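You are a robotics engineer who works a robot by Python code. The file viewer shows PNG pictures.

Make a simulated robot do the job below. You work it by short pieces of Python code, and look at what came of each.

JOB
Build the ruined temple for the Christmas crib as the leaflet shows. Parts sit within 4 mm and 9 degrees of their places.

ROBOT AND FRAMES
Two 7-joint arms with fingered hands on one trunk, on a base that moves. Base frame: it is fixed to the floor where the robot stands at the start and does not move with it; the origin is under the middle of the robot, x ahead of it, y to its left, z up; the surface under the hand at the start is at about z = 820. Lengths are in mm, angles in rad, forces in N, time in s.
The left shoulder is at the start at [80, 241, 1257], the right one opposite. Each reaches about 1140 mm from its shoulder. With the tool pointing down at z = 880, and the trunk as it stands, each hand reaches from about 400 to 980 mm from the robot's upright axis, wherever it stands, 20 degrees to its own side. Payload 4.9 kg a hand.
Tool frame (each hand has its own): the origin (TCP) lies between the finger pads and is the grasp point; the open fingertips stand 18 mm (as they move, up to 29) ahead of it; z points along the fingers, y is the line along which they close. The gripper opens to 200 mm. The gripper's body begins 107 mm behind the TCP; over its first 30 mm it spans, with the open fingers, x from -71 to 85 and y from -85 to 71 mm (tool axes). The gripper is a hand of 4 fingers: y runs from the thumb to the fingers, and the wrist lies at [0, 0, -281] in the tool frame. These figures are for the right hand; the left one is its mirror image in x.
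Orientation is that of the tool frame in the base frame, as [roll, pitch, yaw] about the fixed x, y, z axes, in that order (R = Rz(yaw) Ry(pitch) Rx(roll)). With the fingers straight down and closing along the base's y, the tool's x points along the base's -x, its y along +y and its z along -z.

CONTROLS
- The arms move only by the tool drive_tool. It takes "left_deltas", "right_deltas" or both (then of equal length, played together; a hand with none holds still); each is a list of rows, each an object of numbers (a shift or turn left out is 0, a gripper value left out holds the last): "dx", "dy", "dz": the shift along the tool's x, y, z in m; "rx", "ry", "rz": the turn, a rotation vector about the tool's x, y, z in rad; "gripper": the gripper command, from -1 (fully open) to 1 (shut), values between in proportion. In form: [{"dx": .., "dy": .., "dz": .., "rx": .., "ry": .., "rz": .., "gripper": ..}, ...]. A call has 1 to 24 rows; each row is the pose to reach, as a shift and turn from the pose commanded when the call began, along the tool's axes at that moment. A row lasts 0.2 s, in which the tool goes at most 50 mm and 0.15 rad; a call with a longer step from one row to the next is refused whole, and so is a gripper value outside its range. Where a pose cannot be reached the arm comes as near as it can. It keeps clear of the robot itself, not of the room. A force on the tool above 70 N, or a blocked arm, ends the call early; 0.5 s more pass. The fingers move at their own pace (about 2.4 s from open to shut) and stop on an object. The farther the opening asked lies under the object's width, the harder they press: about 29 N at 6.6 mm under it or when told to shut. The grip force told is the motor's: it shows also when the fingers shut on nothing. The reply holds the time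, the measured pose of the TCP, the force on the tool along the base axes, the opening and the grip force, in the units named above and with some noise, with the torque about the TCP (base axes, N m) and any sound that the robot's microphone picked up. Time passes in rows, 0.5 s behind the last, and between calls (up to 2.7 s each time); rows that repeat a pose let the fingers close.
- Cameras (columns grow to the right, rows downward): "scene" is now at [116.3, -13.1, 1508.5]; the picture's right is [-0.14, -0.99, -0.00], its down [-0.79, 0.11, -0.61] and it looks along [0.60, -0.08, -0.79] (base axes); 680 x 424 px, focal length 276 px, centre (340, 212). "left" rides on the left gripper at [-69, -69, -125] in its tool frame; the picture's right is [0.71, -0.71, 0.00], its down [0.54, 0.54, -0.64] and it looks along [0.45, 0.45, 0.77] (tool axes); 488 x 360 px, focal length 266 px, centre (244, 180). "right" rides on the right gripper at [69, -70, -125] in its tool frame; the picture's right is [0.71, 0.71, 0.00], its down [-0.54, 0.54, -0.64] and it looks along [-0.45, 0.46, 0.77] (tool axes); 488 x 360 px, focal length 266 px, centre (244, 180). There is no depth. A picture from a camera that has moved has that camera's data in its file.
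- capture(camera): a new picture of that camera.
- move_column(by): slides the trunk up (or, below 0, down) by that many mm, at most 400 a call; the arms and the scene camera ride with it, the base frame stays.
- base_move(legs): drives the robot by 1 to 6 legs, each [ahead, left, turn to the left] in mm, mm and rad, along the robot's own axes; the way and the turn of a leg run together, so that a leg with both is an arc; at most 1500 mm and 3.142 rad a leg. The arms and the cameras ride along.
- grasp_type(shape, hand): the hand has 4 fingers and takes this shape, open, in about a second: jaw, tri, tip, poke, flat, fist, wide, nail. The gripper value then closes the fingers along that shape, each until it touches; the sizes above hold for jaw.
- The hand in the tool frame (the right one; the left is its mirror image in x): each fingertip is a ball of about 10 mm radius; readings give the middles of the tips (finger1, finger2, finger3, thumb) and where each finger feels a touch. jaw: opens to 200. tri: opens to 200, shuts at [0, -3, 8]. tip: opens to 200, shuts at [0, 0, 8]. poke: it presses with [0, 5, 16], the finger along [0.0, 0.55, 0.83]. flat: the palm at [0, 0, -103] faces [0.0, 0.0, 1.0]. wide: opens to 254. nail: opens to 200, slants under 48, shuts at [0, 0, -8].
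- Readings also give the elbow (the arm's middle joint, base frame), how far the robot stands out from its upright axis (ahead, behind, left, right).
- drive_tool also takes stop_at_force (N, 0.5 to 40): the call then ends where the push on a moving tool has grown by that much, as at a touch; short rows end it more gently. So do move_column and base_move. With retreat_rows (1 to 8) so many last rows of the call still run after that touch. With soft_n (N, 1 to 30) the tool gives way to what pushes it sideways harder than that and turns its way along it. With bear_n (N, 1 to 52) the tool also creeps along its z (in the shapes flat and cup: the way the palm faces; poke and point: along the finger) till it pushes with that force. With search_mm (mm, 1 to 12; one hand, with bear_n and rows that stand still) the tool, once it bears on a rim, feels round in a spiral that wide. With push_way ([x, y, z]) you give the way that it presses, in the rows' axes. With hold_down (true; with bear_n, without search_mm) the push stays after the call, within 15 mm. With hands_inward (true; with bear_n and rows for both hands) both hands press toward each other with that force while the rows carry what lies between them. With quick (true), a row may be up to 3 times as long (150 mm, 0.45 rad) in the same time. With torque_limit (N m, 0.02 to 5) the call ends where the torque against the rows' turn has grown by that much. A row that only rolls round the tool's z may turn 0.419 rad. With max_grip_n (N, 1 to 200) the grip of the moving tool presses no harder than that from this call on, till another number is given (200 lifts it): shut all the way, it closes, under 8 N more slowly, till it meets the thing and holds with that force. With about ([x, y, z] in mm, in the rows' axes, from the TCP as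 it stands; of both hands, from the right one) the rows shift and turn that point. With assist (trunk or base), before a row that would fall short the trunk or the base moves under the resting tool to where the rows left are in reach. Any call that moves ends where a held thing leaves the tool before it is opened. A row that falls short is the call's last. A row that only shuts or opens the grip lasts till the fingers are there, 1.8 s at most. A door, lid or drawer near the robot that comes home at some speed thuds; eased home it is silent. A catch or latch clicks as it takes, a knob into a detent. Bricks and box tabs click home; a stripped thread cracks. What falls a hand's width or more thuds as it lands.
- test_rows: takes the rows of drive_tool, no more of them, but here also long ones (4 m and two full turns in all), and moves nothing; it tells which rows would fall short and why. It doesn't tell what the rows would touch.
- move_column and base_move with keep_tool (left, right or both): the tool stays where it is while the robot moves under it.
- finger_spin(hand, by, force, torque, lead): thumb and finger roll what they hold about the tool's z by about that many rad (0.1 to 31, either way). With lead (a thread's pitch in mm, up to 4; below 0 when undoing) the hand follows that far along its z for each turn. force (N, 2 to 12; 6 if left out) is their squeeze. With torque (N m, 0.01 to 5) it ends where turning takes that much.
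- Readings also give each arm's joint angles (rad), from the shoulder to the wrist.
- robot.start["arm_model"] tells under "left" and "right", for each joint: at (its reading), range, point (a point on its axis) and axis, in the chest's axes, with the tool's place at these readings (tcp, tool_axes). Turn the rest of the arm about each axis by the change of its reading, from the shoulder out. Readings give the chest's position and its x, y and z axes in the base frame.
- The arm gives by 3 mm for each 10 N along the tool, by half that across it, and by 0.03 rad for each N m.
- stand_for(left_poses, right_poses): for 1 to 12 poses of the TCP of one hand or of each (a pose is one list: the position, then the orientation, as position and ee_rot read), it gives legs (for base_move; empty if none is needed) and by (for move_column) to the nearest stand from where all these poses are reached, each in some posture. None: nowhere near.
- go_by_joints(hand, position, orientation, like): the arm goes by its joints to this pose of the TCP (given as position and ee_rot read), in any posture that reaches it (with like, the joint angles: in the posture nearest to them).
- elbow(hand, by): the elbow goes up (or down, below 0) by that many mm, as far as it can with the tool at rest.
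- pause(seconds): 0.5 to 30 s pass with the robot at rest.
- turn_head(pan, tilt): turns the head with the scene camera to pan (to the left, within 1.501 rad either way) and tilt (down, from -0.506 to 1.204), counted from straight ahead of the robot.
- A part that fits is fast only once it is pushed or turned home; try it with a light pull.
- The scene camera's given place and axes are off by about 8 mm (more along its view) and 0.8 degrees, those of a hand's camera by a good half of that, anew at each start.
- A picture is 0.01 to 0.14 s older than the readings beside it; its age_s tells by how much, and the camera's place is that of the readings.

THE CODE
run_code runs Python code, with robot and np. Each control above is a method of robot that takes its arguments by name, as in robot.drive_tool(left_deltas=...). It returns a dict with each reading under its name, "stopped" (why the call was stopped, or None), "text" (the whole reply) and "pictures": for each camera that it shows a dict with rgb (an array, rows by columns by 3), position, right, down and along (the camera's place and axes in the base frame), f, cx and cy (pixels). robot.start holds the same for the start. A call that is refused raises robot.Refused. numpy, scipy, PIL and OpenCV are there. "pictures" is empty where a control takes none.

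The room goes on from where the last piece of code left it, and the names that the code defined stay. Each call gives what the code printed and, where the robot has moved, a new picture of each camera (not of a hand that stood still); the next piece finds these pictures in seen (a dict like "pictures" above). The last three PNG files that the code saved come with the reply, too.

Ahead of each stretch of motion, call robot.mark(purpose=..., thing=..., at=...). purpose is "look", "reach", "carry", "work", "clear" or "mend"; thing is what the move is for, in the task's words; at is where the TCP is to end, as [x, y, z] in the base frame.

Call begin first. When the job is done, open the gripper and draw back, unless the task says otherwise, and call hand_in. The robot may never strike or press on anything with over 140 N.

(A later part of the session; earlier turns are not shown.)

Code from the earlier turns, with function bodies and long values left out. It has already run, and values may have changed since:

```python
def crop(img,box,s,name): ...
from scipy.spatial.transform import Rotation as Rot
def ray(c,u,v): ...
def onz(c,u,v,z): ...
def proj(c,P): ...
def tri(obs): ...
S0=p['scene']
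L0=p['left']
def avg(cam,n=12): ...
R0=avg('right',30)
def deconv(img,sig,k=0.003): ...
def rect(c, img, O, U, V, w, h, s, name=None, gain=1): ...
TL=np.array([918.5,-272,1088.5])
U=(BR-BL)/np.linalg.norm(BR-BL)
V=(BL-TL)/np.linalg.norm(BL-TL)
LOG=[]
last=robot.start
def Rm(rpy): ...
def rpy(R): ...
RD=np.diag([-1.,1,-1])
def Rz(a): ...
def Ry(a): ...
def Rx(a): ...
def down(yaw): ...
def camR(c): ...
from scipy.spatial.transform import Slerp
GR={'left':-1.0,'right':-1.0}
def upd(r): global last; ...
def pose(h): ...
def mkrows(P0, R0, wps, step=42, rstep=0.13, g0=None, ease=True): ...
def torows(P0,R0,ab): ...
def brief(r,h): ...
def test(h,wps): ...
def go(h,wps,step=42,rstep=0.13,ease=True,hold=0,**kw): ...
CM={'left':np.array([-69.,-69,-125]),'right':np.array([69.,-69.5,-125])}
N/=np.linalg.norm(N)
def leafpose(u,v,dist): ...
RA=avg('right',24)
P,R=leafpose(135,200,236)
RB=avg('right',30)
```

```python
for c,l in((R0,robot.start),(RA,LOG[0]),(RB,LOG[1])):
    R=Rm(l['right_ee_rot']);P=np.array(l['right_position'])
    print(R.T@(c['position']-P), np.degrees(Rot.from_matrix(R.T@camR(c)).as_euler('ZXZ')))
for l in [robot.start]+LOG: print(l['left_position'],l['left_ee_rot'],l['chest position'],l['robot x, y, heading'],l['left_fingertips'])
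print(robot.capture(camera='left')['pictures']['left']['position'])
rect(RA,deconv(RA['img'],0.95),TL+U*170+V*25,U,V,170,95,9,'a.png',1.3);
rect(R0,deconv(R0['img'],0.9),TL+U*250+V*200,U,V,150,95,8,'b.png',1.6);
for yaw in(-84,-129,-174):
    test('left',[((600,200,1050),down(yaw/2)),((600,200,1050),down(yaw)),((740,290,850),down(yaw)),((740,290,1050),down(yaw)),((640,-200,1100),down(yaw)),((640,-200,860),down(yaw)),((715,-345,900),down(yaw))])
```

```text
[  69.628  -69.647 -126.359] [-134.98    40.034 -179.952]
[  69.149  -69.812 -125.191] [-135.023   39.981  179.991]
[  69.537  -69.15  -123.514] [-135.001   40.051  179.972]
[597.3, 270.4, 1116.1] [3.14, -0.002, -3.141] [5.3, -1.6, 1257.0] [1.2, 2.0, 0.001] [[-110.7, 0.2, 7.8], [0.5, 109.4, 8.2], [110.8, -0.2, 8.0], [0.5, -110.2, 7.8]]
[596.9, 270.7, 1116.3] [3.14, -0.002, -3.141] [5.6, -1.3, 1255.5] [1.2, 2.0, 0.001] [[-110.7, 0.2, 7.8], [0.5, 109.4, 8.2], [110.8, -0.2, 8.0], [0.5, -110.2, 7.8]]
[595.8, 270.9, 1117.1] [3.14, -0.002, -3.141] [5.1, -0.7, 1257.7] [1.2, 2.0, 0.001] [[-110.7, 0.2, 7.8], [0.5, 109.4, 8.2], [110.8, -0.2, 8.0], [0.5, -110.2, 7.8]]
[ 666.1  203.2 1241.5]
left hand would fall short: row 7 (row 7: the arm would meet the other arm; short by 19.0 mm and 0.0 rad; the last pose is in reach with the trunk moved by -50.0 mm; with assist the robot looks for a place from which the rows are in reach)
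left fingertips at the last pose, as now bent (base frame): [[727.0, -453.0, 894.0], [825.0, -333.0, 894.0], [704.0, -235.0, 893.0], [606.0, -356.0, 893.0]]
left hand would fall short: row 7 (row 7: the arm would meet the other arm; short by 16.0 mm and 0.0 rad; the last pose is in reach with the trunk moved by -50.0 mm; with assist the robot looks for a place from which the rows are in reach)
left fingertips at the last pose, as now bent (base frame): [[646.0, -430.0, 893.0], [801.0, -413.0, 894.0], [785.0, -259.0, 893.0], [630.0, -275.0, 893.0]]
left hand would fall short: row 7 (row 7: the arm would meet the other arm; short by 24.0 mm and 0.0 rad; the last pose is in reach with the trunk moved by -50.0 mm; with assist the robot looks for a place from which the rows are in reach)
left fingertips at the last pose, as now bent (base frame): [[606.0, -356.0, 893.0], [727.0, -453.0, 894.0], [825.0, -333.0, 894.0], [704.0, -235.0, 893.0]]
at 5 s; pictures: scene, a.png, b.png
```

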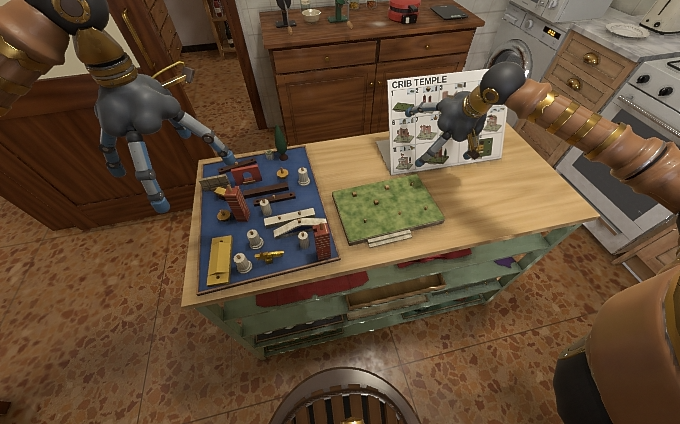

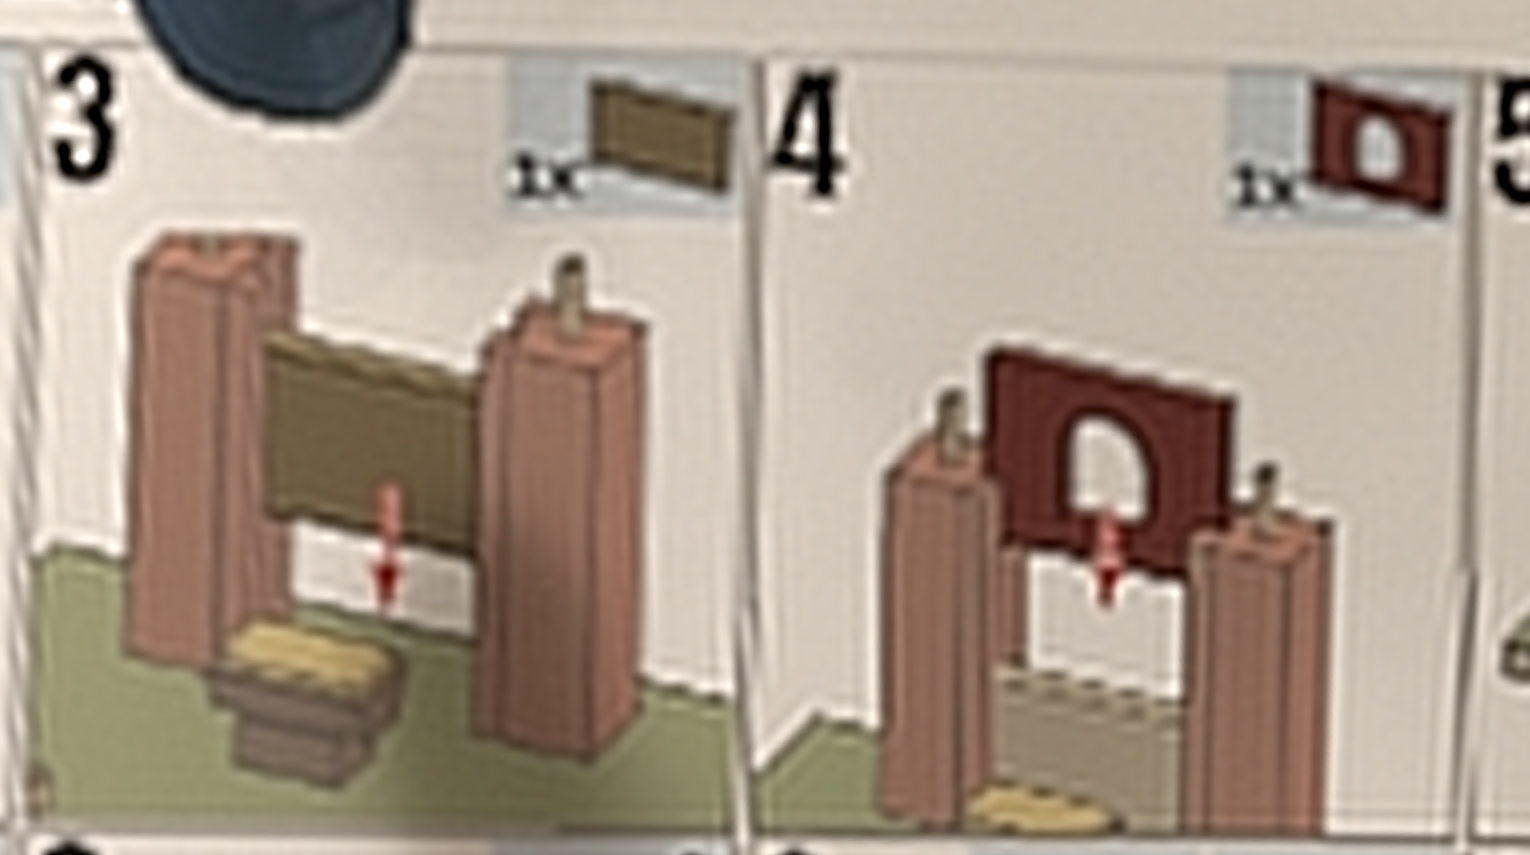

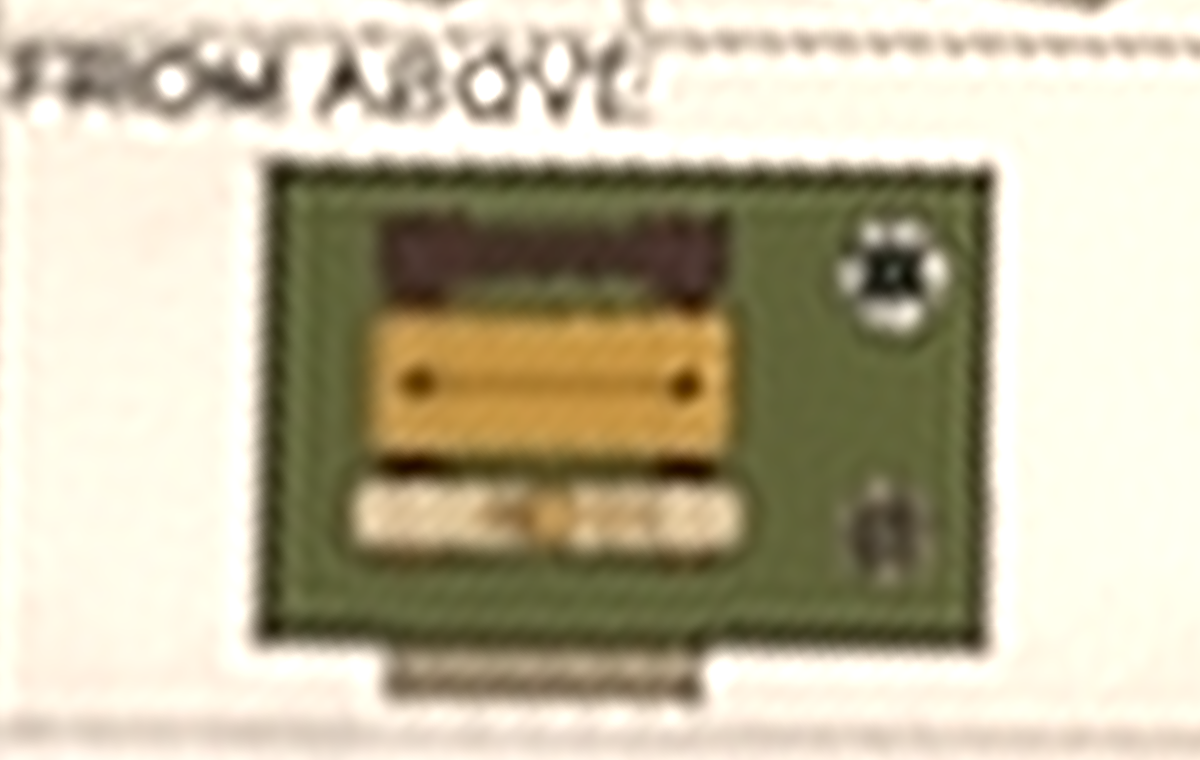

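```python
def go2(wl,wr,step=42,rstep=0.13):
    out={}
    ab={}
    for h,w in(('left',wl),('right',wr)):
        P0,R0_=pose(h); useg=any(len(x)>2 and x[2] is not None for x in w)
        ab[h]=mkrows(P0,R0_,w,step,rstep,GR[h] if useg else None)
    n=max(len(a) for a in ab.values())
    for h in ab:
        a=ab[h]+[ab[h][-1]]*(n-len(ab[h])); out[h+'_deltas']=torows(*pose(h),a)
        if a[-1][2] is not None: GR[h]=a[-1][2]
    r=upd(robot.drive_tool(**out)); brief(r,'left');brief(r,'right'); return r
Rr=Rz(76)@Ry(-36)@down(-45)
Cr=np.array([510,-760,1010.]); Pr=Cr-Rr@CM['right']; print(Pr)
test('right',[((700,-470,1010),Rz(25)@Ry(-34)@down(-45)),(Pr,Rr)])
test('left',[((604,60,1045),down(-84))]);
```

```text
[ 546.599 -611.747  966.437]
every row is in reach
right fingertips at the last pose, as now bent (base frame): [[458.0, -650.0, 914.0], [488.0, -529.0, 1005.0], [637.0, -566.0, 1005.0], [608.0, -688.0, 914.0]]
every row is in reach
left fingertips at the last pose, as now bent (base frame): [[616.0, -48.0, 1038.0], [714.0, 73.0, 1038.0], [593.0, 171.0, 1037.0], [495.0, 50.0, 1037.0]]
at 5 s; pictures: scene
```

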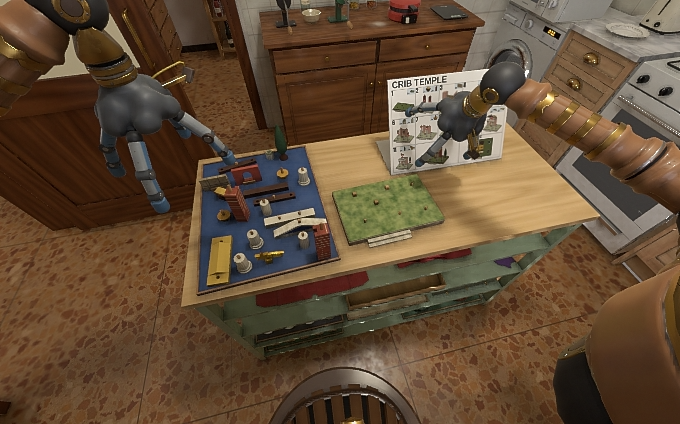

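```python
robot.mark(purpose='look',thing='parts on the tray',at=[604,60,1045])
r=go2([((604,60,1045),down(-84))],[((700,-470,1010),Rz(25)@Ry(-34)@down(-45)),(Pr,Rr)])
L1=avg('left',8); R1=avg('right',12)
R=Rm(last['left_ee_rot']);print(R.T@(L1['position']-last['left_position']))
crop(L1['rgb'],(60,0,430,300),4,'a.png')
```

```text
t 8.4 stop None left [602.9, 59.2, 1044.8] [  0.15   0.   -83.8 ] F [0.1, -0.1, -1.0] T [0.01, 0.0, 0.01] w 200.1 g 0.0 {}
t 8.4 stop None right [546.5, -613.3, 963.5] [ 27.36 -24.58  24.56] F [-0.4, 1.4, 0.0] T [0.05, 0.0, 0.01] w 199.8 g 0.0 {}
[ -67.157  -68.528 -126.078]
at 8 s; pictures: scene, right, left, a.png
```

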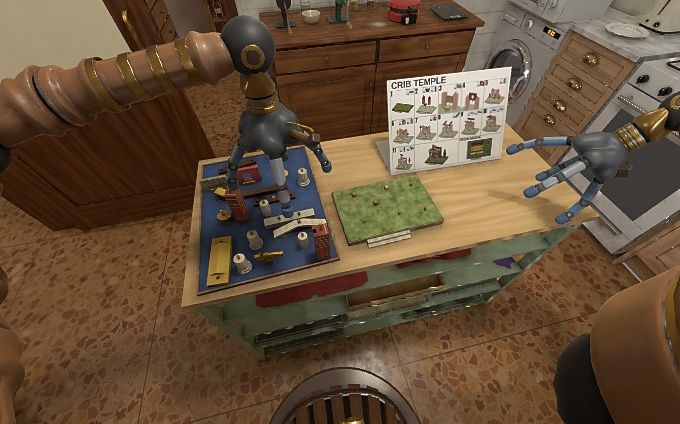

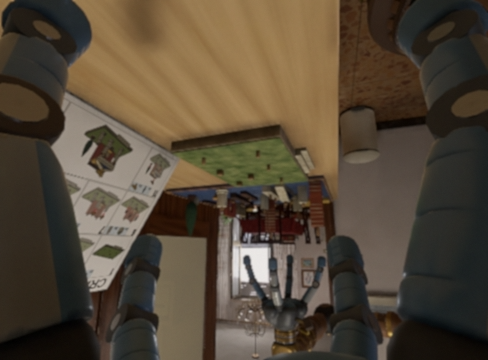

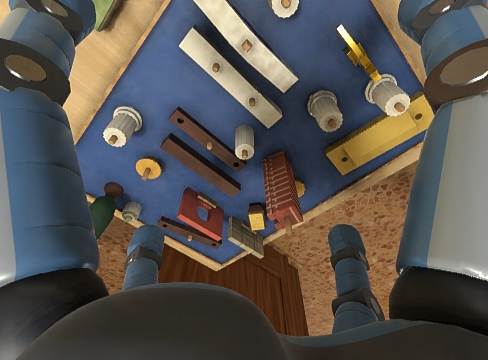

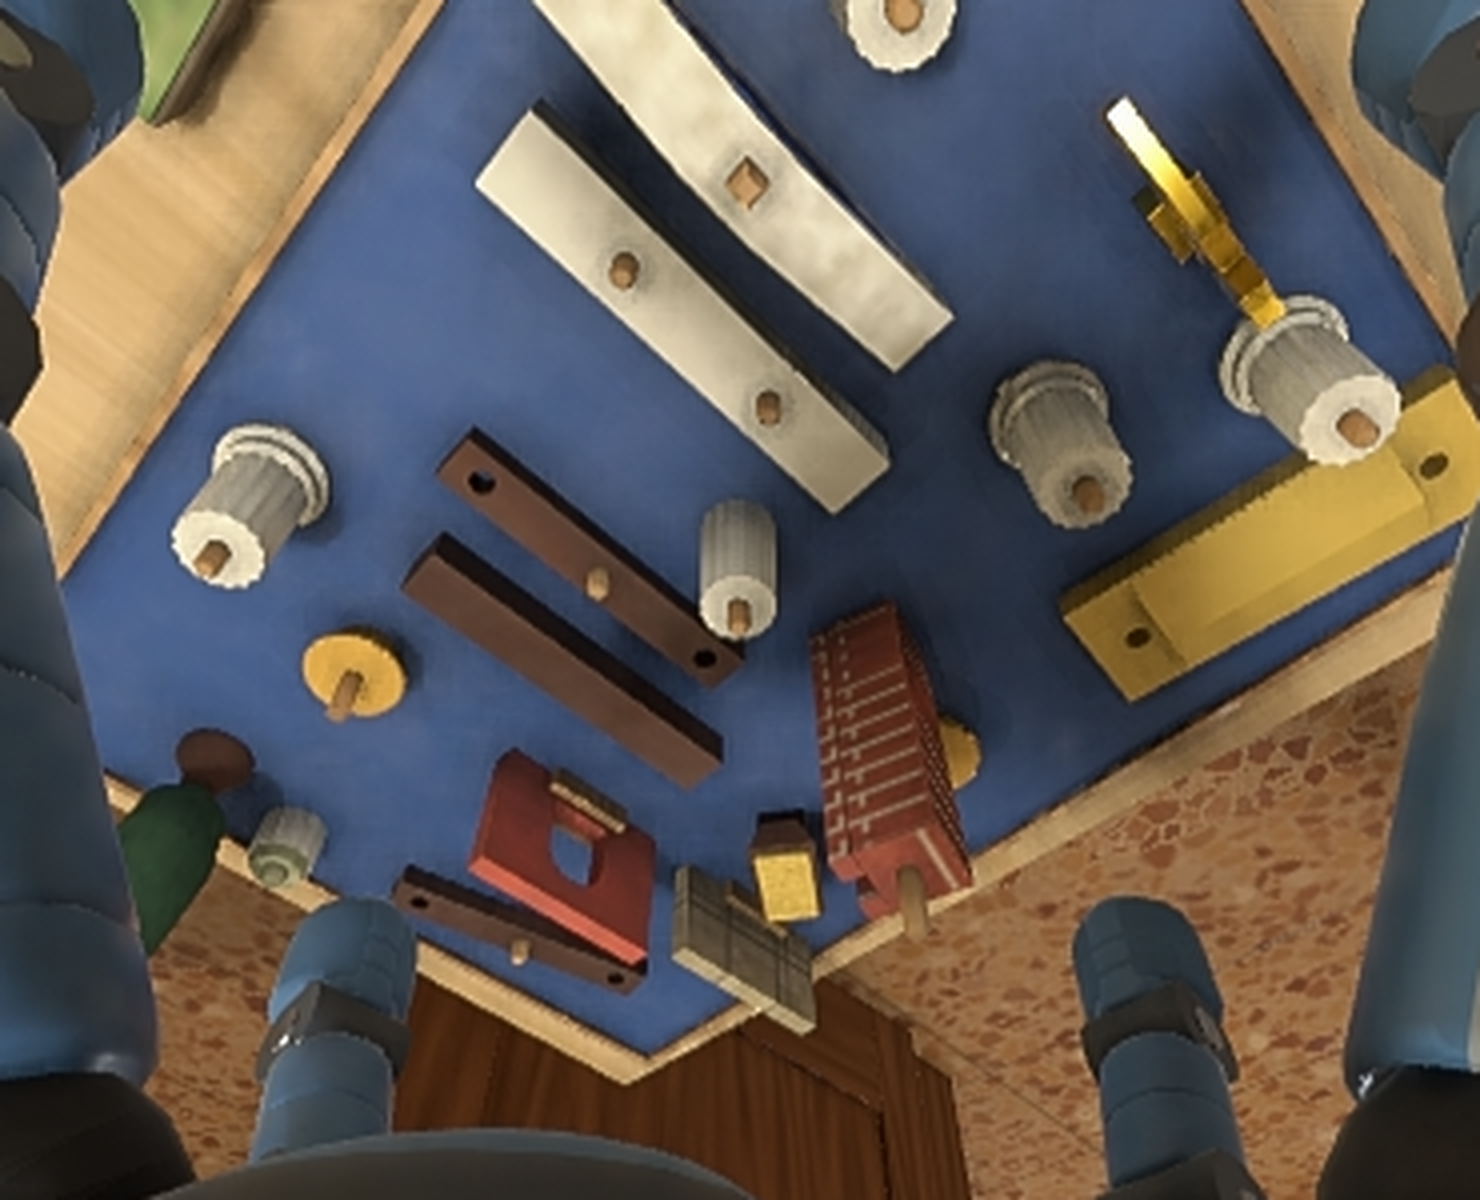

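```python
robot.mark(purpose='look',thing='pegs of the base',at=[590,-225,965])
r=go('left',[((595,-130,1040),down(-112)),((590,-225,965),down(-129))])
L2=avg('left',8); R2=avg('right',4)
R=Rm(last['left_ee_rot']);print(R.T@(L2['position']-last['left_position']))
print(R1['position'],R2['position'],[l['right_position'] for l in LOG[-2:]])
crop(L2['rgb'],(60,0,430,260),4,'a.png')
```

```text
t 10.8 stop None left [590.8, -219.8, 966.1] [  -0.09    0.   -129.35] F [0.7, -0.2, 0.2] T [0.0, -0.02, -0.02] w 200.1 g 0.2 {}
[ -69.061  -68.492 -123.591]
[ 509.1 -761.5 1006.6] [ 509.2 -761.1 1007.1] [[546.5, -613.3, 963.5], [546.6, -612.9, 963.9]]
at 11 s; pictures: scene, left, a.png
```

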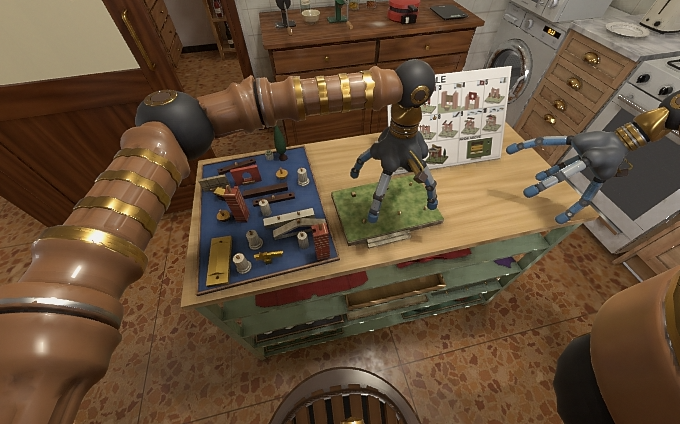

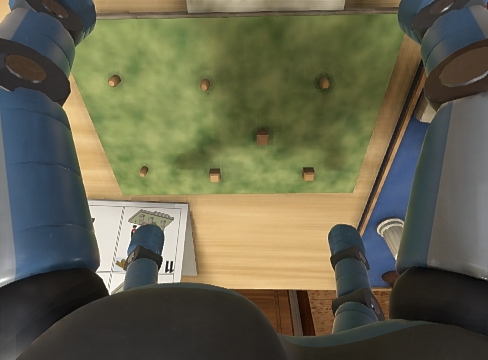

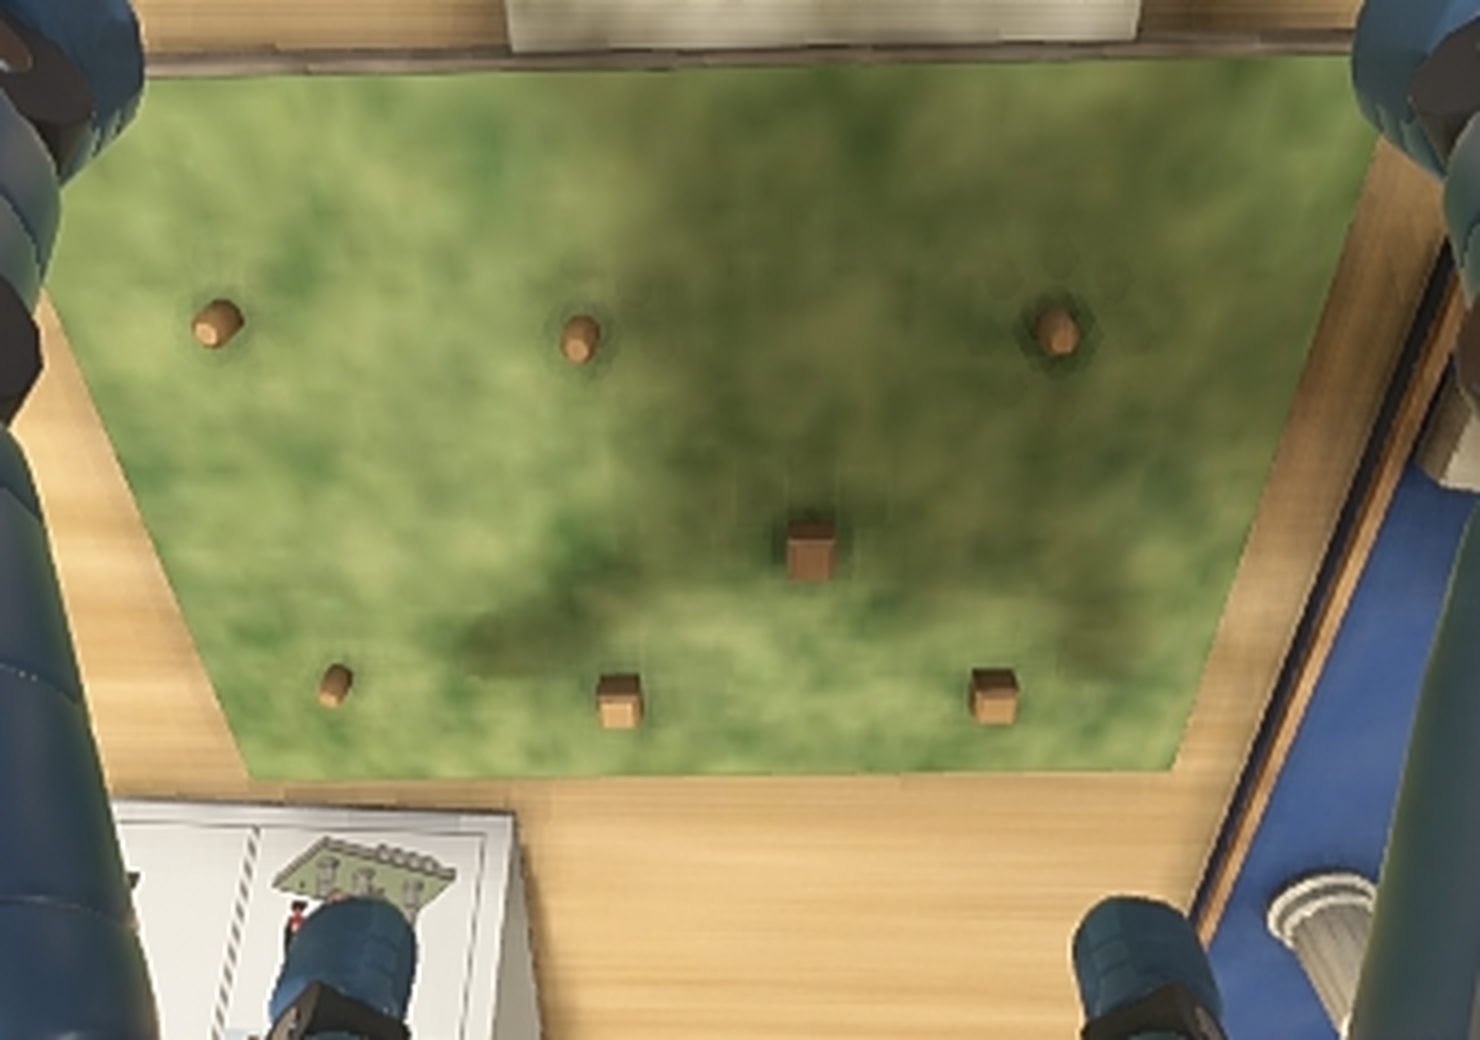

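```python
print(r['text'])
print({k:v['position'] for k,v in r['pictures'].items()})
print(L2['position'],{k:v['position'] for k,v in seen.items()})
for i in range(3):
    c=robot.capture(camera='left');print(c['pictures']['left']['position'],c['pictures']['left']['along']*1000)
P,R=pose('left');print(P+R@CM['left'], np.array([590,-225,965])+down(-129)@CM['left'])
AM=robot.start['arm_model']
def fk(h,l,q=None):
    m=AM[h];q=np.array(l[h+'_joint angles'] if q is None else q)-np.array(m['at'])
    P=np.array(m['tcp'],float);R=np.array(m['tool_axes']).T
    for i in range(6,-1,-1):
        a=np.array(m['axis'][i]);Q=Rot.from_rotvec(a/np.linalg.norm(a)*q[i]).as_matrix();o=np.array(m['point'][i])
        P=o+Q@(P-o);R=Q@R
    C=np.array(l['chest axes']).T
    return np.array(l['chest position'])+C@P,C@R
for l in [robot.start]+LOG:
    print(fk('left',l)[0]-l['left_position'],fk('right',l)[0]-l['right_position'],l['chest position'],l['chest axes'][2],l['left_joint angles'])
```

```text
clock: 10.8
left_position: [590.8, -219.8, 966.1]
left_ee_rot: [-3.14, 0.0, 0.884]
left_contact_force: [0.7, -0.2, 0.2]
left_ft_torque: [0.0, -0.02, -0.02]
left_width: 200.1
left_grasp_force: 0.2
left_shape: jaw
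left_fingertips: [[-110.7, 0.2, 7.8], [0.5, 109.4, 8.2], [110.8, -0.2, 8.0], [0.5, -110.2, 7.8]]
left_joint angles: [-0.014, 1.541, -1.555, 1.511, 1.538, -1.585, 0.84]
left_elbow: [528.5, 194.4, 1245.4]
right_position: [546.6, -612.9, 963.9]
right_ee_rot: [2.666, 0.429, -2.713]
right_contact_force: [-0.5, -0.2, 0.7]
right_ft_torque: [0.0, -0.03, 0.01]
right_width: 199.8
right_grasp_force: 0.2
right_shape: jaw
right_fingertips: [[108.8, 0.4, 8.1], [-0.1, 108.9, 8.3], [-108.5, 0.5, 7.8], [-0.7, -109.6, 7.8]]
right_joint angles: [1.616, 1.286, -1.388, 1.529, -1.243, 1.634, 0.97]
right_elbow: [103.0, -672.1, 1141.7]
left joints allow a turn about the tool's z of: [3.84, -2.094]
trunk travel left (down, up): [-275.0, 565.0]
robot x, y, heading: [1.2, 2.0, 0.001]
stands out: [691.0, 300.0, 316.0, 834.0]
chest position: [5.3, -3.3, 1257.7]
chest axes: [[1.0, 0.0, -0.004], [0.0, 1.0, 0.0031], [0.004, -0.0031, 1.0]]
head pan, tilt: [-0.14, 0.915]
{}
[ 494.2 -229.9 1089.8] {'scene': array([ 116.4,  -16.1, 1509.2]), 'right': array([ 509.2, -761.1, 1007.1]), 'left': array([ 494.2, -229.9, 1089.8])}
[ 494.2 -229.9 1089.8] [ 638.6   65.8 -766.7]
[ 494.2 -229.9 1089.8] [ 638.6   65.8 -766.7]
[ 494.2 -229.9 1089.8] [ 638.6   65.8 -766.7]
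[ 493.847 -229.532 1091.21 ] [ 492.954 -235.2   1090.   ]
[-4.263  1.25   3.185] [-4.689  1.298  2.828] [5.3, -1.6, 1257.0] [0.004, -0.0011, 1.0] [0.934, 1.45, -1.138, 2.009, 1.642, -2.011, 2.634]
[-4.103  1.916  4.211] [-3.806  0.229  4.762] [5.6, -1.3, 1255.5] [0.0042, -0.0009, 1.0] [0.934, 1.454, -1.134, 2.007, 1.648, -2.014, 2.635]
[-3.584  1.523  2.453] [-4.643  1.427  3.738] [5.1, -0.7, 1257.7] [0.0045, -0.0006, 1.0] [0.934, 1.45, -1.138, 2.009, 1.644, -2.012, 2.635]
[-3.12   2.272  2.886] [-3.904  2.666  1.994] [4.8, -2.6, 1258.5] [0.0038, -0.002, 1.0] [0.592, 1.614, -1.445, 1.948, 1.653, -1.669, 1.471]
[-3.019  1.398  2.39 ] [-3.363  2.053  2.309] [5.3, -3.3, 1257.7] [0.004, -0.0031, 1.0] [-0.014, 1.541, -1.555, 1.511, 1.538, -1.585, 0.84]
at 11 s; pictures: none, as the robot has not moved
```

```python
def cr(u,v,x0,y0,s): return (x0+u/s,y0+v/s)
f1=lambda u,v:(L1,)+cr(u,v,60,0,4)
fS=lambda u,v:(S0,)+cr(u,v,185,115,6)
f0=lambda u,v:(L0,)+cr(u,v,160,0,4)
f2=lambda u,v:(L2,)+cr(u,v,60,0,4)
fB=lambda u,v:(S0,)+cr(u,v,320,165,8)
for n,o in dict(
 colA=[f1(1362,430),fS(320,848),f0(733,314)],colB=[f1(1090,499),fS(398,705),f0(690,66)],colC=[f1(207,566),fS(702,318)],
 drumA=[f1(738,626),fS(469,513)],drumB=[f1(905,17),fS(705,712)],capA=[f1(338,712),fS(578,318)],capB=[f0(190,27),fS(226,574)],
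 pierA=[f1(918,930),fS(258,424)],manger=[f1(785,886),fS(212,455)],ped=[f1(746,188),fS(686,632)],
 arch1=[f1(622,275),fS(686,587)],arch2=[f1(768,413),fS(565,613)],beamA=[f1(598,590),fS(534,484)],beamB=[f1(519,957),fS(308,287)],
 roof1=[f1(1138,637),fS(218,759),f0(399,230)],roof2=[f1(1434,464),fS(198,973),f0(590,429)],stub=[f1(270,868),fS(505,222)],
 stone1=[f1(680,955),fS(245,358)],stone2=[f1(808,1026),fS(88,397)],red1=[f1(477,866),fS(434,302)],red2=[f1(640,957),fS(280,332)],
 p1=[f2(995,709),fB(273,227)],p2=[f2(619,715),fB(535,170)],pm=[f2(810,565),fB(446,291)],c1=[f2(1060,340),fB(357,438)],c2=[f2(579,349),fB(635,378)],c3=[f2(208,332),fB(845,338)],cy=[f2(331,697),fB(733,143)]).items():
    print(n,*tri(o))
```

```text
colA [485.426 197.184 885.518] [array([-0.5, -1.4]), array([-0.7, -0.3]), array([0.3, 0. ])]
colB [555.59  168.537 884.42 ] [array([-0.7, -1.8]), array([-0.6, -0.5]), array([-0.1,  0.9])]
colC [773.27   17.227 895.12 ] [array([-0.2, -0.3]), array([-0.1, -0.1])]
drumA [666.568 140.39  882.503] [array([-0.1, -1.4]), array([-0.5, -0.4])]
drumB [532.407  32.665 882.578] [array([-1. , -2.4]), array([-0.8, -0.1])]
capA [812.739  86.879 868.023] [array([ 0.1, -0.6]), array([-0.2, -0.2])]
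capB [665.431 266.309 855.032] [array([ 0.6, -1.5]), array([-0.6,  0.1])]
pierA [655.946 212.756 968.872] [array([ 0.2, -1.1]), array([-0.3, -0.5])]
manger [754.324 284.002 850.078] [array([ 0.1, -0.5]), array([-0.2, -0.3])]
ped [583.836  39.443 874.831] [array([-0.9, -2. ]), array([-0.8, -0.1])]
arch1 [630.097  39.909 849.761] [array([-0.8, -1.6]), array([-0.7, -0.1])]
arch2 [622.294  99.769 850.499] [array([-0.4, -1.6]), array([-0.7, -0.3])]
beamA [710.312 114.963 849.671] [array([-0.2, -1.2]), array([-0.5, -0.3])]
beamB [887.386 246.491 846.378] [array([ 0.6, -1.2]), array([-0.2, -0.7])]
roof1 [570.967 265.89  835.408] [array([-0.6, -1.4]), array([-0.7, -0.5]), array([0.2, 0.5])]
roof2 [460.573 262.145 835.47 ] [array([-0.6, -1.4]), array([-1. , -0.3]), array([ 0.4, -0.1])]
stub [932.1   133.506 843.386] [array([ 0.7, -0.9]), array([-0.1, -0.6])]
stone1 [795.588 261.891 880.387] [array([ 0.4, -1.2]), array([-0.3, -0.7])]
stone2 [785.913 344.308 875.07 ] [array([ 0.7, -2.1]), array([-0.5, -1.2])]
red1 [809.817 159.686 893.373] [array([ 0.4, -1. ]), array([-0.2, -0.5])]
red2 [797.407 239.357 894.353] [array([ 0.4, -1.1]), array([-0.3, -0.6])]
p1 [ 677.6   -136.867  855.905] [array([-0. , -0.1]), array([-0. , -0.1])]
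p2 [ 683.584 -242.714  865.1  ] [array([0. , 0.6]), array([0. , 0.2])]
pm [ 634.433 -196.442  857.914] [array([-0., -0.]), array([-0., -0.])]
c1 [ 572.748 -149.627  855.913] [array([-0.1, -0.3]), array([-0.1, -0.1])]
c2 [ 583.67  -255.678  858.794] [array([-0.9, -0.9]), array([-0.3, -0.2])]
c3 [ 586.894 -335.258  862.975] [array([-2.7, -0.2]), array([-0.7,  0.1])]
cy [ 639.045 -298.587  919.07 ] [array([0.3, 0.7]), array([0.1, 0.1])]
at 11 s; pictures: none, as the robot has not moved
```

```python
robot.mark(purpose='reach',thing='manger',at=[730,300,1025])
r=go('left',[((610,-130,1035),down(-138)),((730,300,1025),down(-178))])
L3=avg('left',8)
R=Rm(last['left_ee_rot']);print(R.T@(L3['position']-last['left_position']))
crop(L3['rgb'],(60,0,430,280),4,'a.png')
```

```text
t 14.3 stop None left [730.0, 297.3, 1027.3] [   0.32   -0.29 -177.82] F [0.8, -0.8, 0.1] T [0.0, 0.01, 0.03] w 200.1 g 0.0 {}
[ -69.955  -70.695 -123.649]
at 14 s; pictures: scene, left, a.png
```

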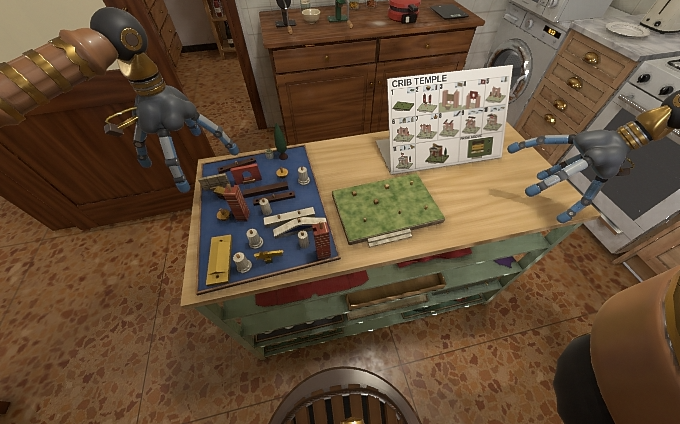

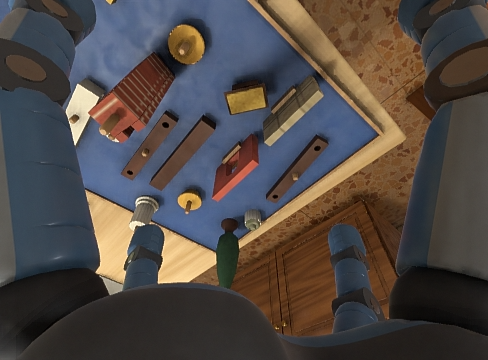

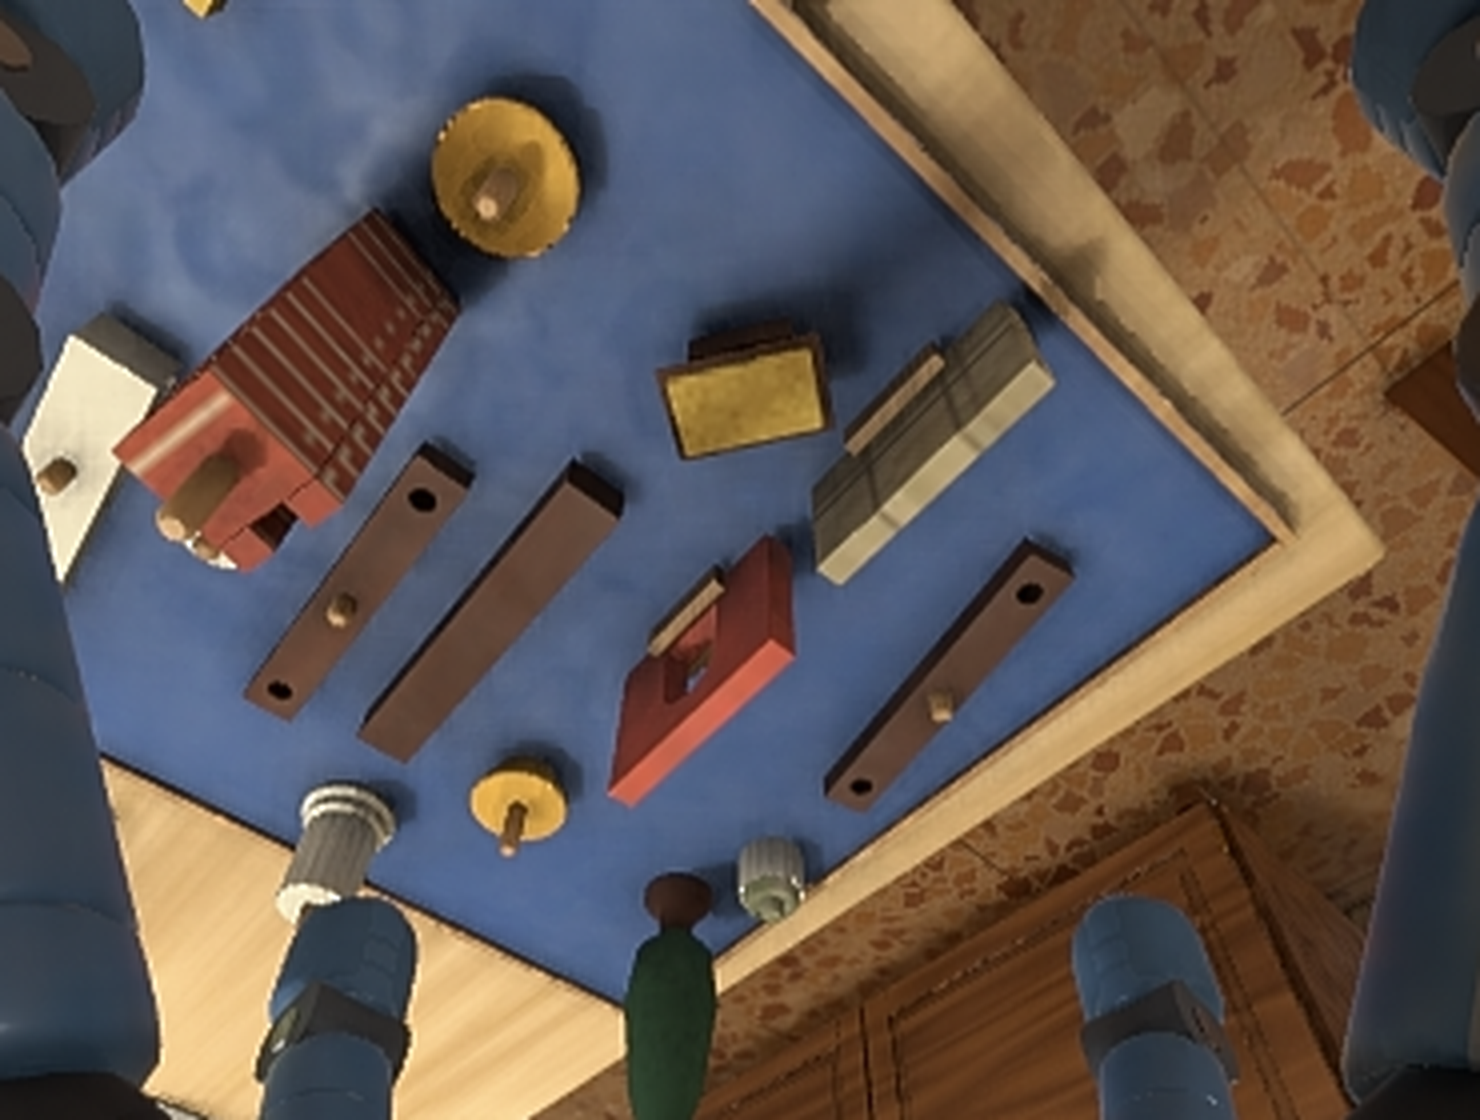

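```python
from scipy.optimize import least_squares
V_={'L0':L0,'L1':L1,'L2':L2,'L3':L3,'S0':S0}
OBS=[]
def add(view,x0,y0,s,d,w=1):
    for n,(u,v) in d.items(): OBS.append((view,n,x0+u/s,y0+v/s,w))
add('L3',60,0,4,dict(bAh1=(422,499),bAh2=(279,690),rb1=(567,480),rb2=(620,519),rb3=(405,761),rb4=(359,735),bBh1=(1028,593),bBh2=(860,787),
 red1=(778,638),red2=(795,653),red3=(630,806),red4=(609,794),st1=(1036,359),st2=(1054,380),st3=(839,586),st4=(816,571),
 m1=(655,374),m2=(820,334),m3=(832,428),m4=(682,460),capB=(487,207),capA=(507,851),pA1=(114,453),pA2=(213,369),pA3=(343,504),pA4=(246,572),pAp=(170,527),
 ar1=(76,336),arp2=(50,481),tabBL=(1385,550),bAp=(338,614),bBp=(941,712),drumA=(203,549)))
add('L1',60,0,4,dict(bAh1=(705,658),bAh2=(482,482),rb1=(723,762),rb2=(690,788),rb3=(402,586),rb4=(437,552),bBh1=(614,979),bBh2=(418,902),
 red1=(646,951),red2=(637,963),red3=(471,866),red4=(483,852),st1=(815,1024),st2=(806,1033),st3=(673,957),st4=(683,947),
 m1=(812,845),m2=(820,920),m3=(762,924),m4=(751,849),capA=(336,715),pA1=(927,824),pA2=(971,884),pA3=(868,920),pA4=(834,858),pAp=(919,932),
 ar1=(889,464),ar2=(835,513),ar3=(475,185),ar4=(533,110),arp2=(768,415),arp1=(621,277),tabBL=(629,1084),bAp=(598,592),bBp=(519,958),drumA=(738,629),
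 colA=(1366,431),colB=(1091,502),colC=(204,569),drumB=(905,19),roof1=(1138,637),roof2=(1434,464),ped=(746,188),rf1=(1060,610),rf2=(1135,702),bFL=(146,121)))
add('L0',160,0,4,dict(colA=(734,315),colB=(691,67),capB=(190,28),roof1=(399,230),roof2=(590,429),rf1=(420,132),rf2=(315,255),rf3=(566,498),rf4=(668,406),tabFL=(498,611)))
add('L2',60,0,4,dict(p1=(995,709),p2=(619,715),pm=(810,565),c1=(1061,342),c2=(579,351),c3=(207,333),cy=(330,699),bBL=(1171,769),bBR=(251,779)))
add('S0',185,115,6,dict(colA=(320,848),colB=(398,705),colC=(702,318),drumA=(469,513),drumB=(705,712),capA=(578,318),capB=(226,574),pAp=(258,424),ped=(686,632),arp1=(686,587),arp2=(565,613),bAp=(534,484),bBp=(308,287),roof1=(218,759),roof2=(198,973),
 rf1=(279,725),rf2=(163,737),rf3=(132,1020),rf4=(262,1002),ar1=(479,664),ar2=(472,621),ar3=(771,558),ar4=(779,598),bAh2=(636,478),bAh1=(433,520),tabBL=(82,272)),0.7)
add('S0',320,165,8,dict(p1=(273,227),p2=(535,170),pm=(446,291),c1=(357,438),c2=(635,378),c3=(845,338),cy=(733,143),bFL=(234,621),bBL=(103,215),bBR=(778,73),bFR=(995,432)),0.7)
def corr(c,m,e=None):
    # m: mount correction in camera axes (3 shift, 3 rotvec deg); e: per-view error in base axes
    Rc=camR(c);P=c['position']+Rc@m[:3];R=Rc@Rot.from_rotvec(np.radians(m[3:6])).as_matrix()
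    if e is not None: P=P+e[:3];R=Rot.from_rotvec(np.radians(e[3:6])).as_matrix()@R
    o=dict(c);o.update(position=P,right=R[:,0],down=R[:,1],along=R[:,2]);return o
def BA(extra=None,verbose=True):
    global MT,PT,VC
    from collections import Counter
    cnt=Counter(o[1] for o in OBS);names=[n for n in cnt if cnt[n]>=2];views=sorted(set(o[0] for o in OBS));cams=sorted(set(v[0] for v in views))
    ob=[o for o in OBS if o[1] in names]
    X=np.array([tri([(V_[o[0]],o[2],o[3]) for o in ob if o[1]==n])[0] for n in names])
    ix={v:(np.array([names.index(o[1]) for o in ob if o[0]==v],int),np.array([o[2:] for o in ob if o[0]==v])) for v in views}
    def unpack(x):
        m={c:x[6*i:6*i+6] for i,c in enumerate(cams)};k=6*len(cams)
        e={v:x[k+6*i:k+6*i+6] for i,v in enumerate(views)};k+=6*len(views)
        return m,e,x[k:].reshape(-1,3)
    def res(x):
        m,e,Xp=unpack(x);out=[]
        for v in views:
            i,d=ix[v]
            if len(i): out.append(((proj(corr(V_[v],m[v[0]],e[v]),Xp[i])-d[:,:2])*d[:,2:]/0.35).ravel())
        for c in cams: out.append(m[c]/np.array([3,3,4,.4,.4,.4])/(1.8 if c=='S' else 1))
        for v in views: out.append(e[v]/np.array([.8,.8,.8,.05,.05,.05]))
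        if extra: out.append(np.array(extra(dict(zip(names,Xp)))))
        return np.concatenate(out)
    s=least_squares(res,np.concatenate([np.zeros(6*len(cams)+6*len(views)),X.ravel()]),loss='soft_l1',f_scale=2)
    MT,e,Xp=unpack(s.x);PT=dict(zip(names,Xp));VC={v:corr(V_[v],MT[v[0]],e[v]) for v in views}
    cov=np.linalg.inv(s.jac.T@s.jac);sd=np.sqrt(np.diag(cov))
    for i,c in enumerate(cams): print(c,MT[c],'sd',sd[6*i:6*i+6])
    for v in views:
        i,d=ix[v];rr=proj(VC[v],Xp[i])-d[:,:2];print(v,e[v],'rms',np.sqrt((rr**2).mean()).round(2),[(names[j],q.round(1).tolist()) for j,q in zip(i,rr) if np.abs(q).max()>0.9])
    if verbose:
        for n in names: print(n,PT[n].round(1),end='; ')
BA()
```

```text
L [-1.234  1.753  0.829  0.287 -0.098  0.072] sd [0.999 2.174 2.618 0.136 0.161 0.138]
S [-9.28   4.24  -0.182  0.341  0.424  0.542] sd [3.754 3.616 3.268 0.228 0.238 0.158]
L0 [ 0.021 -0.127  0.331 -0.003  0.004 -0.005] rms 0.19 []
L1 [-0.138  0.167 -0.018  0.011 -0.01   0.037] rms 0.32 [('m2', [1.4, -0.4]), ('pA1', [1.1, -0.3]), ('pA4', [-1.1, 0.4])]
L2 [ 0.37  -0.228  0.475 -0.009 -0.012 -0.002] rms 0.04 []
L3 [-0.198  0.023 -0.793  0.026  0.02  -0.031] rms 0.21 []
S0 [-0.048  0.164 -0.051 -0.    -0.002 -0.003] rms 0.61 [('capB', [-1.2, -0.5]), ('bFL', [4.5, -0.5])]
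bAh1 [709.4 170.9 834.9]; bAh2 [721.2  64.3 834.5]; rb1 [736.  214.  840.3]; rb2 [756.8 216.5 840.6]; rb3 [773.6  73.5 838.4]; rb4 [752.9  72.  838.5]; bBh1 [875.9 297.5 836.1]; bBh2 [909.6 195.4 835.2]; red1 [802.3 244.2 887.6]; red2 [808.4 245.5 890.2]; red3 [819.3 160.9 889.2]; red4 [811.  159.1 888.1]; st1 [788.3 347.6 874.6]; st2 [795.  348.2 876.9]; st3 [806.6 265.4 876.1]; st4 [798.4 263.4 875.4]; m1 [727.6 264.6 855.2]; m2 [750.9 306.5 856.3]; m3 [774.3 291.3 856.4]; m4 [751.5 251.3 853.9]; capB [666.5 267.4 863.4]; capA [819.3  88.1 864.7]; pA1 [641.6 199.7 945.5]; pA2 [646.3 231.3 945.2]; pA3 [680.9 224.9 945.7]; pA4 [675.1 194.1 945. ]; pAp [658.1 212.9 970.2]; ar1 [607.1 144.  841.1]; arp2 [624.5 101.2 851.6]; tabBL [960.5 397.6 816.3]; bAp [715.3 118.3 844.5]; bBp [891.7 247.  845.7]; drumA [668.3 141.4 884.5]; ar2 [630.4 146.7 843.9]; ar3 [649.1  -1.8 843.7]; ar4 [622.9  -4.6 843.4]; arp1 [632.6  41.6 849.3]; colA [486.7 198.7 887.1]; colB [557.6 169.5 887.8]; colC [778.8  17.4 892.2]; drumB [534.2  34.9 882. ]; roof1 [573.  266.5 836.7]; roof2 [462.5 263.6 836.3]; ped [585.6  41.2 874.6]; rf1 [590.5 240.3 832.3]; rf2 [588.4 293.8 838.2]; bFL [ 1696.6  -401.  -1143.3]; rf3 [445.3 289.2 837.4]; rf4 [447.  236.1 833.6]; p1 [ 684.5 -136.   849. ]; p2 [ 694.5 -245.4  852.6]; pm [ 642.  -196.8  847.8]; c1 [ 577.6 -148.   848.3]; c2 [ 591.3 -258.1  845.7]; c3 [ 592.3 -339.7  853.4]; cy [ 684.7 -322.2  866.6]; bBL [709.4 -71.  840.9]; bBR [ 728.6 -355.5  854.6];
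at 14 s; pictures: none, as the robot has not moved
```

```python
OBS=[o for o in OBS if not(o[0]=='L1' and o[1] in('bFL','m2'))]
def G(w): return 1-w/100
q=np.array([onz(VC['L3'],*cr(u,v,60,0,4),855.5) for u,v in[(655,374),(820,334),(832,428),(682,460)]]);print(q,q.mean(0))
robot.mark(purpose='reach',thing='manger',at=[751,278,862])
r=go('left',[((748,282,1005),down(-205),G(90)),((751,278,915),down(-212),G(56))],step=30,rstep=0.075,hold=1)
print(last['left_fingertips'],last.get("left joints allow a turn about the tool's z of"))
L4=avg('left',6);V_['L4']=L4
crop(L4['rgb'],(124,20,364,260),6,'a.png')
```

```text
[[727.429 264.75  855.5  ]
 [750.621 306.496 855.5  ]
 [774.167 291.272 855.5  ]
 [751.421 251.71  855.5  ]] [750.909 278.557 855.5  ]
t 17.1 stop None left [750.2, 280.6, 911.1] [ -0.26   0.29 147.91] F [-0.3, 0.4, -0.9] T [0.02, 0.0, -0.04] w 61.7 g 0.0 {}
[[-29.3, -0.2, 5.2], [0.7, 29.2, 5.1], [30.8, 0.3, 4.8], [0.3, -38.1, 5.9]] [1.571, -4.538]
at 17 s; pictures: scene, left, a.png
```

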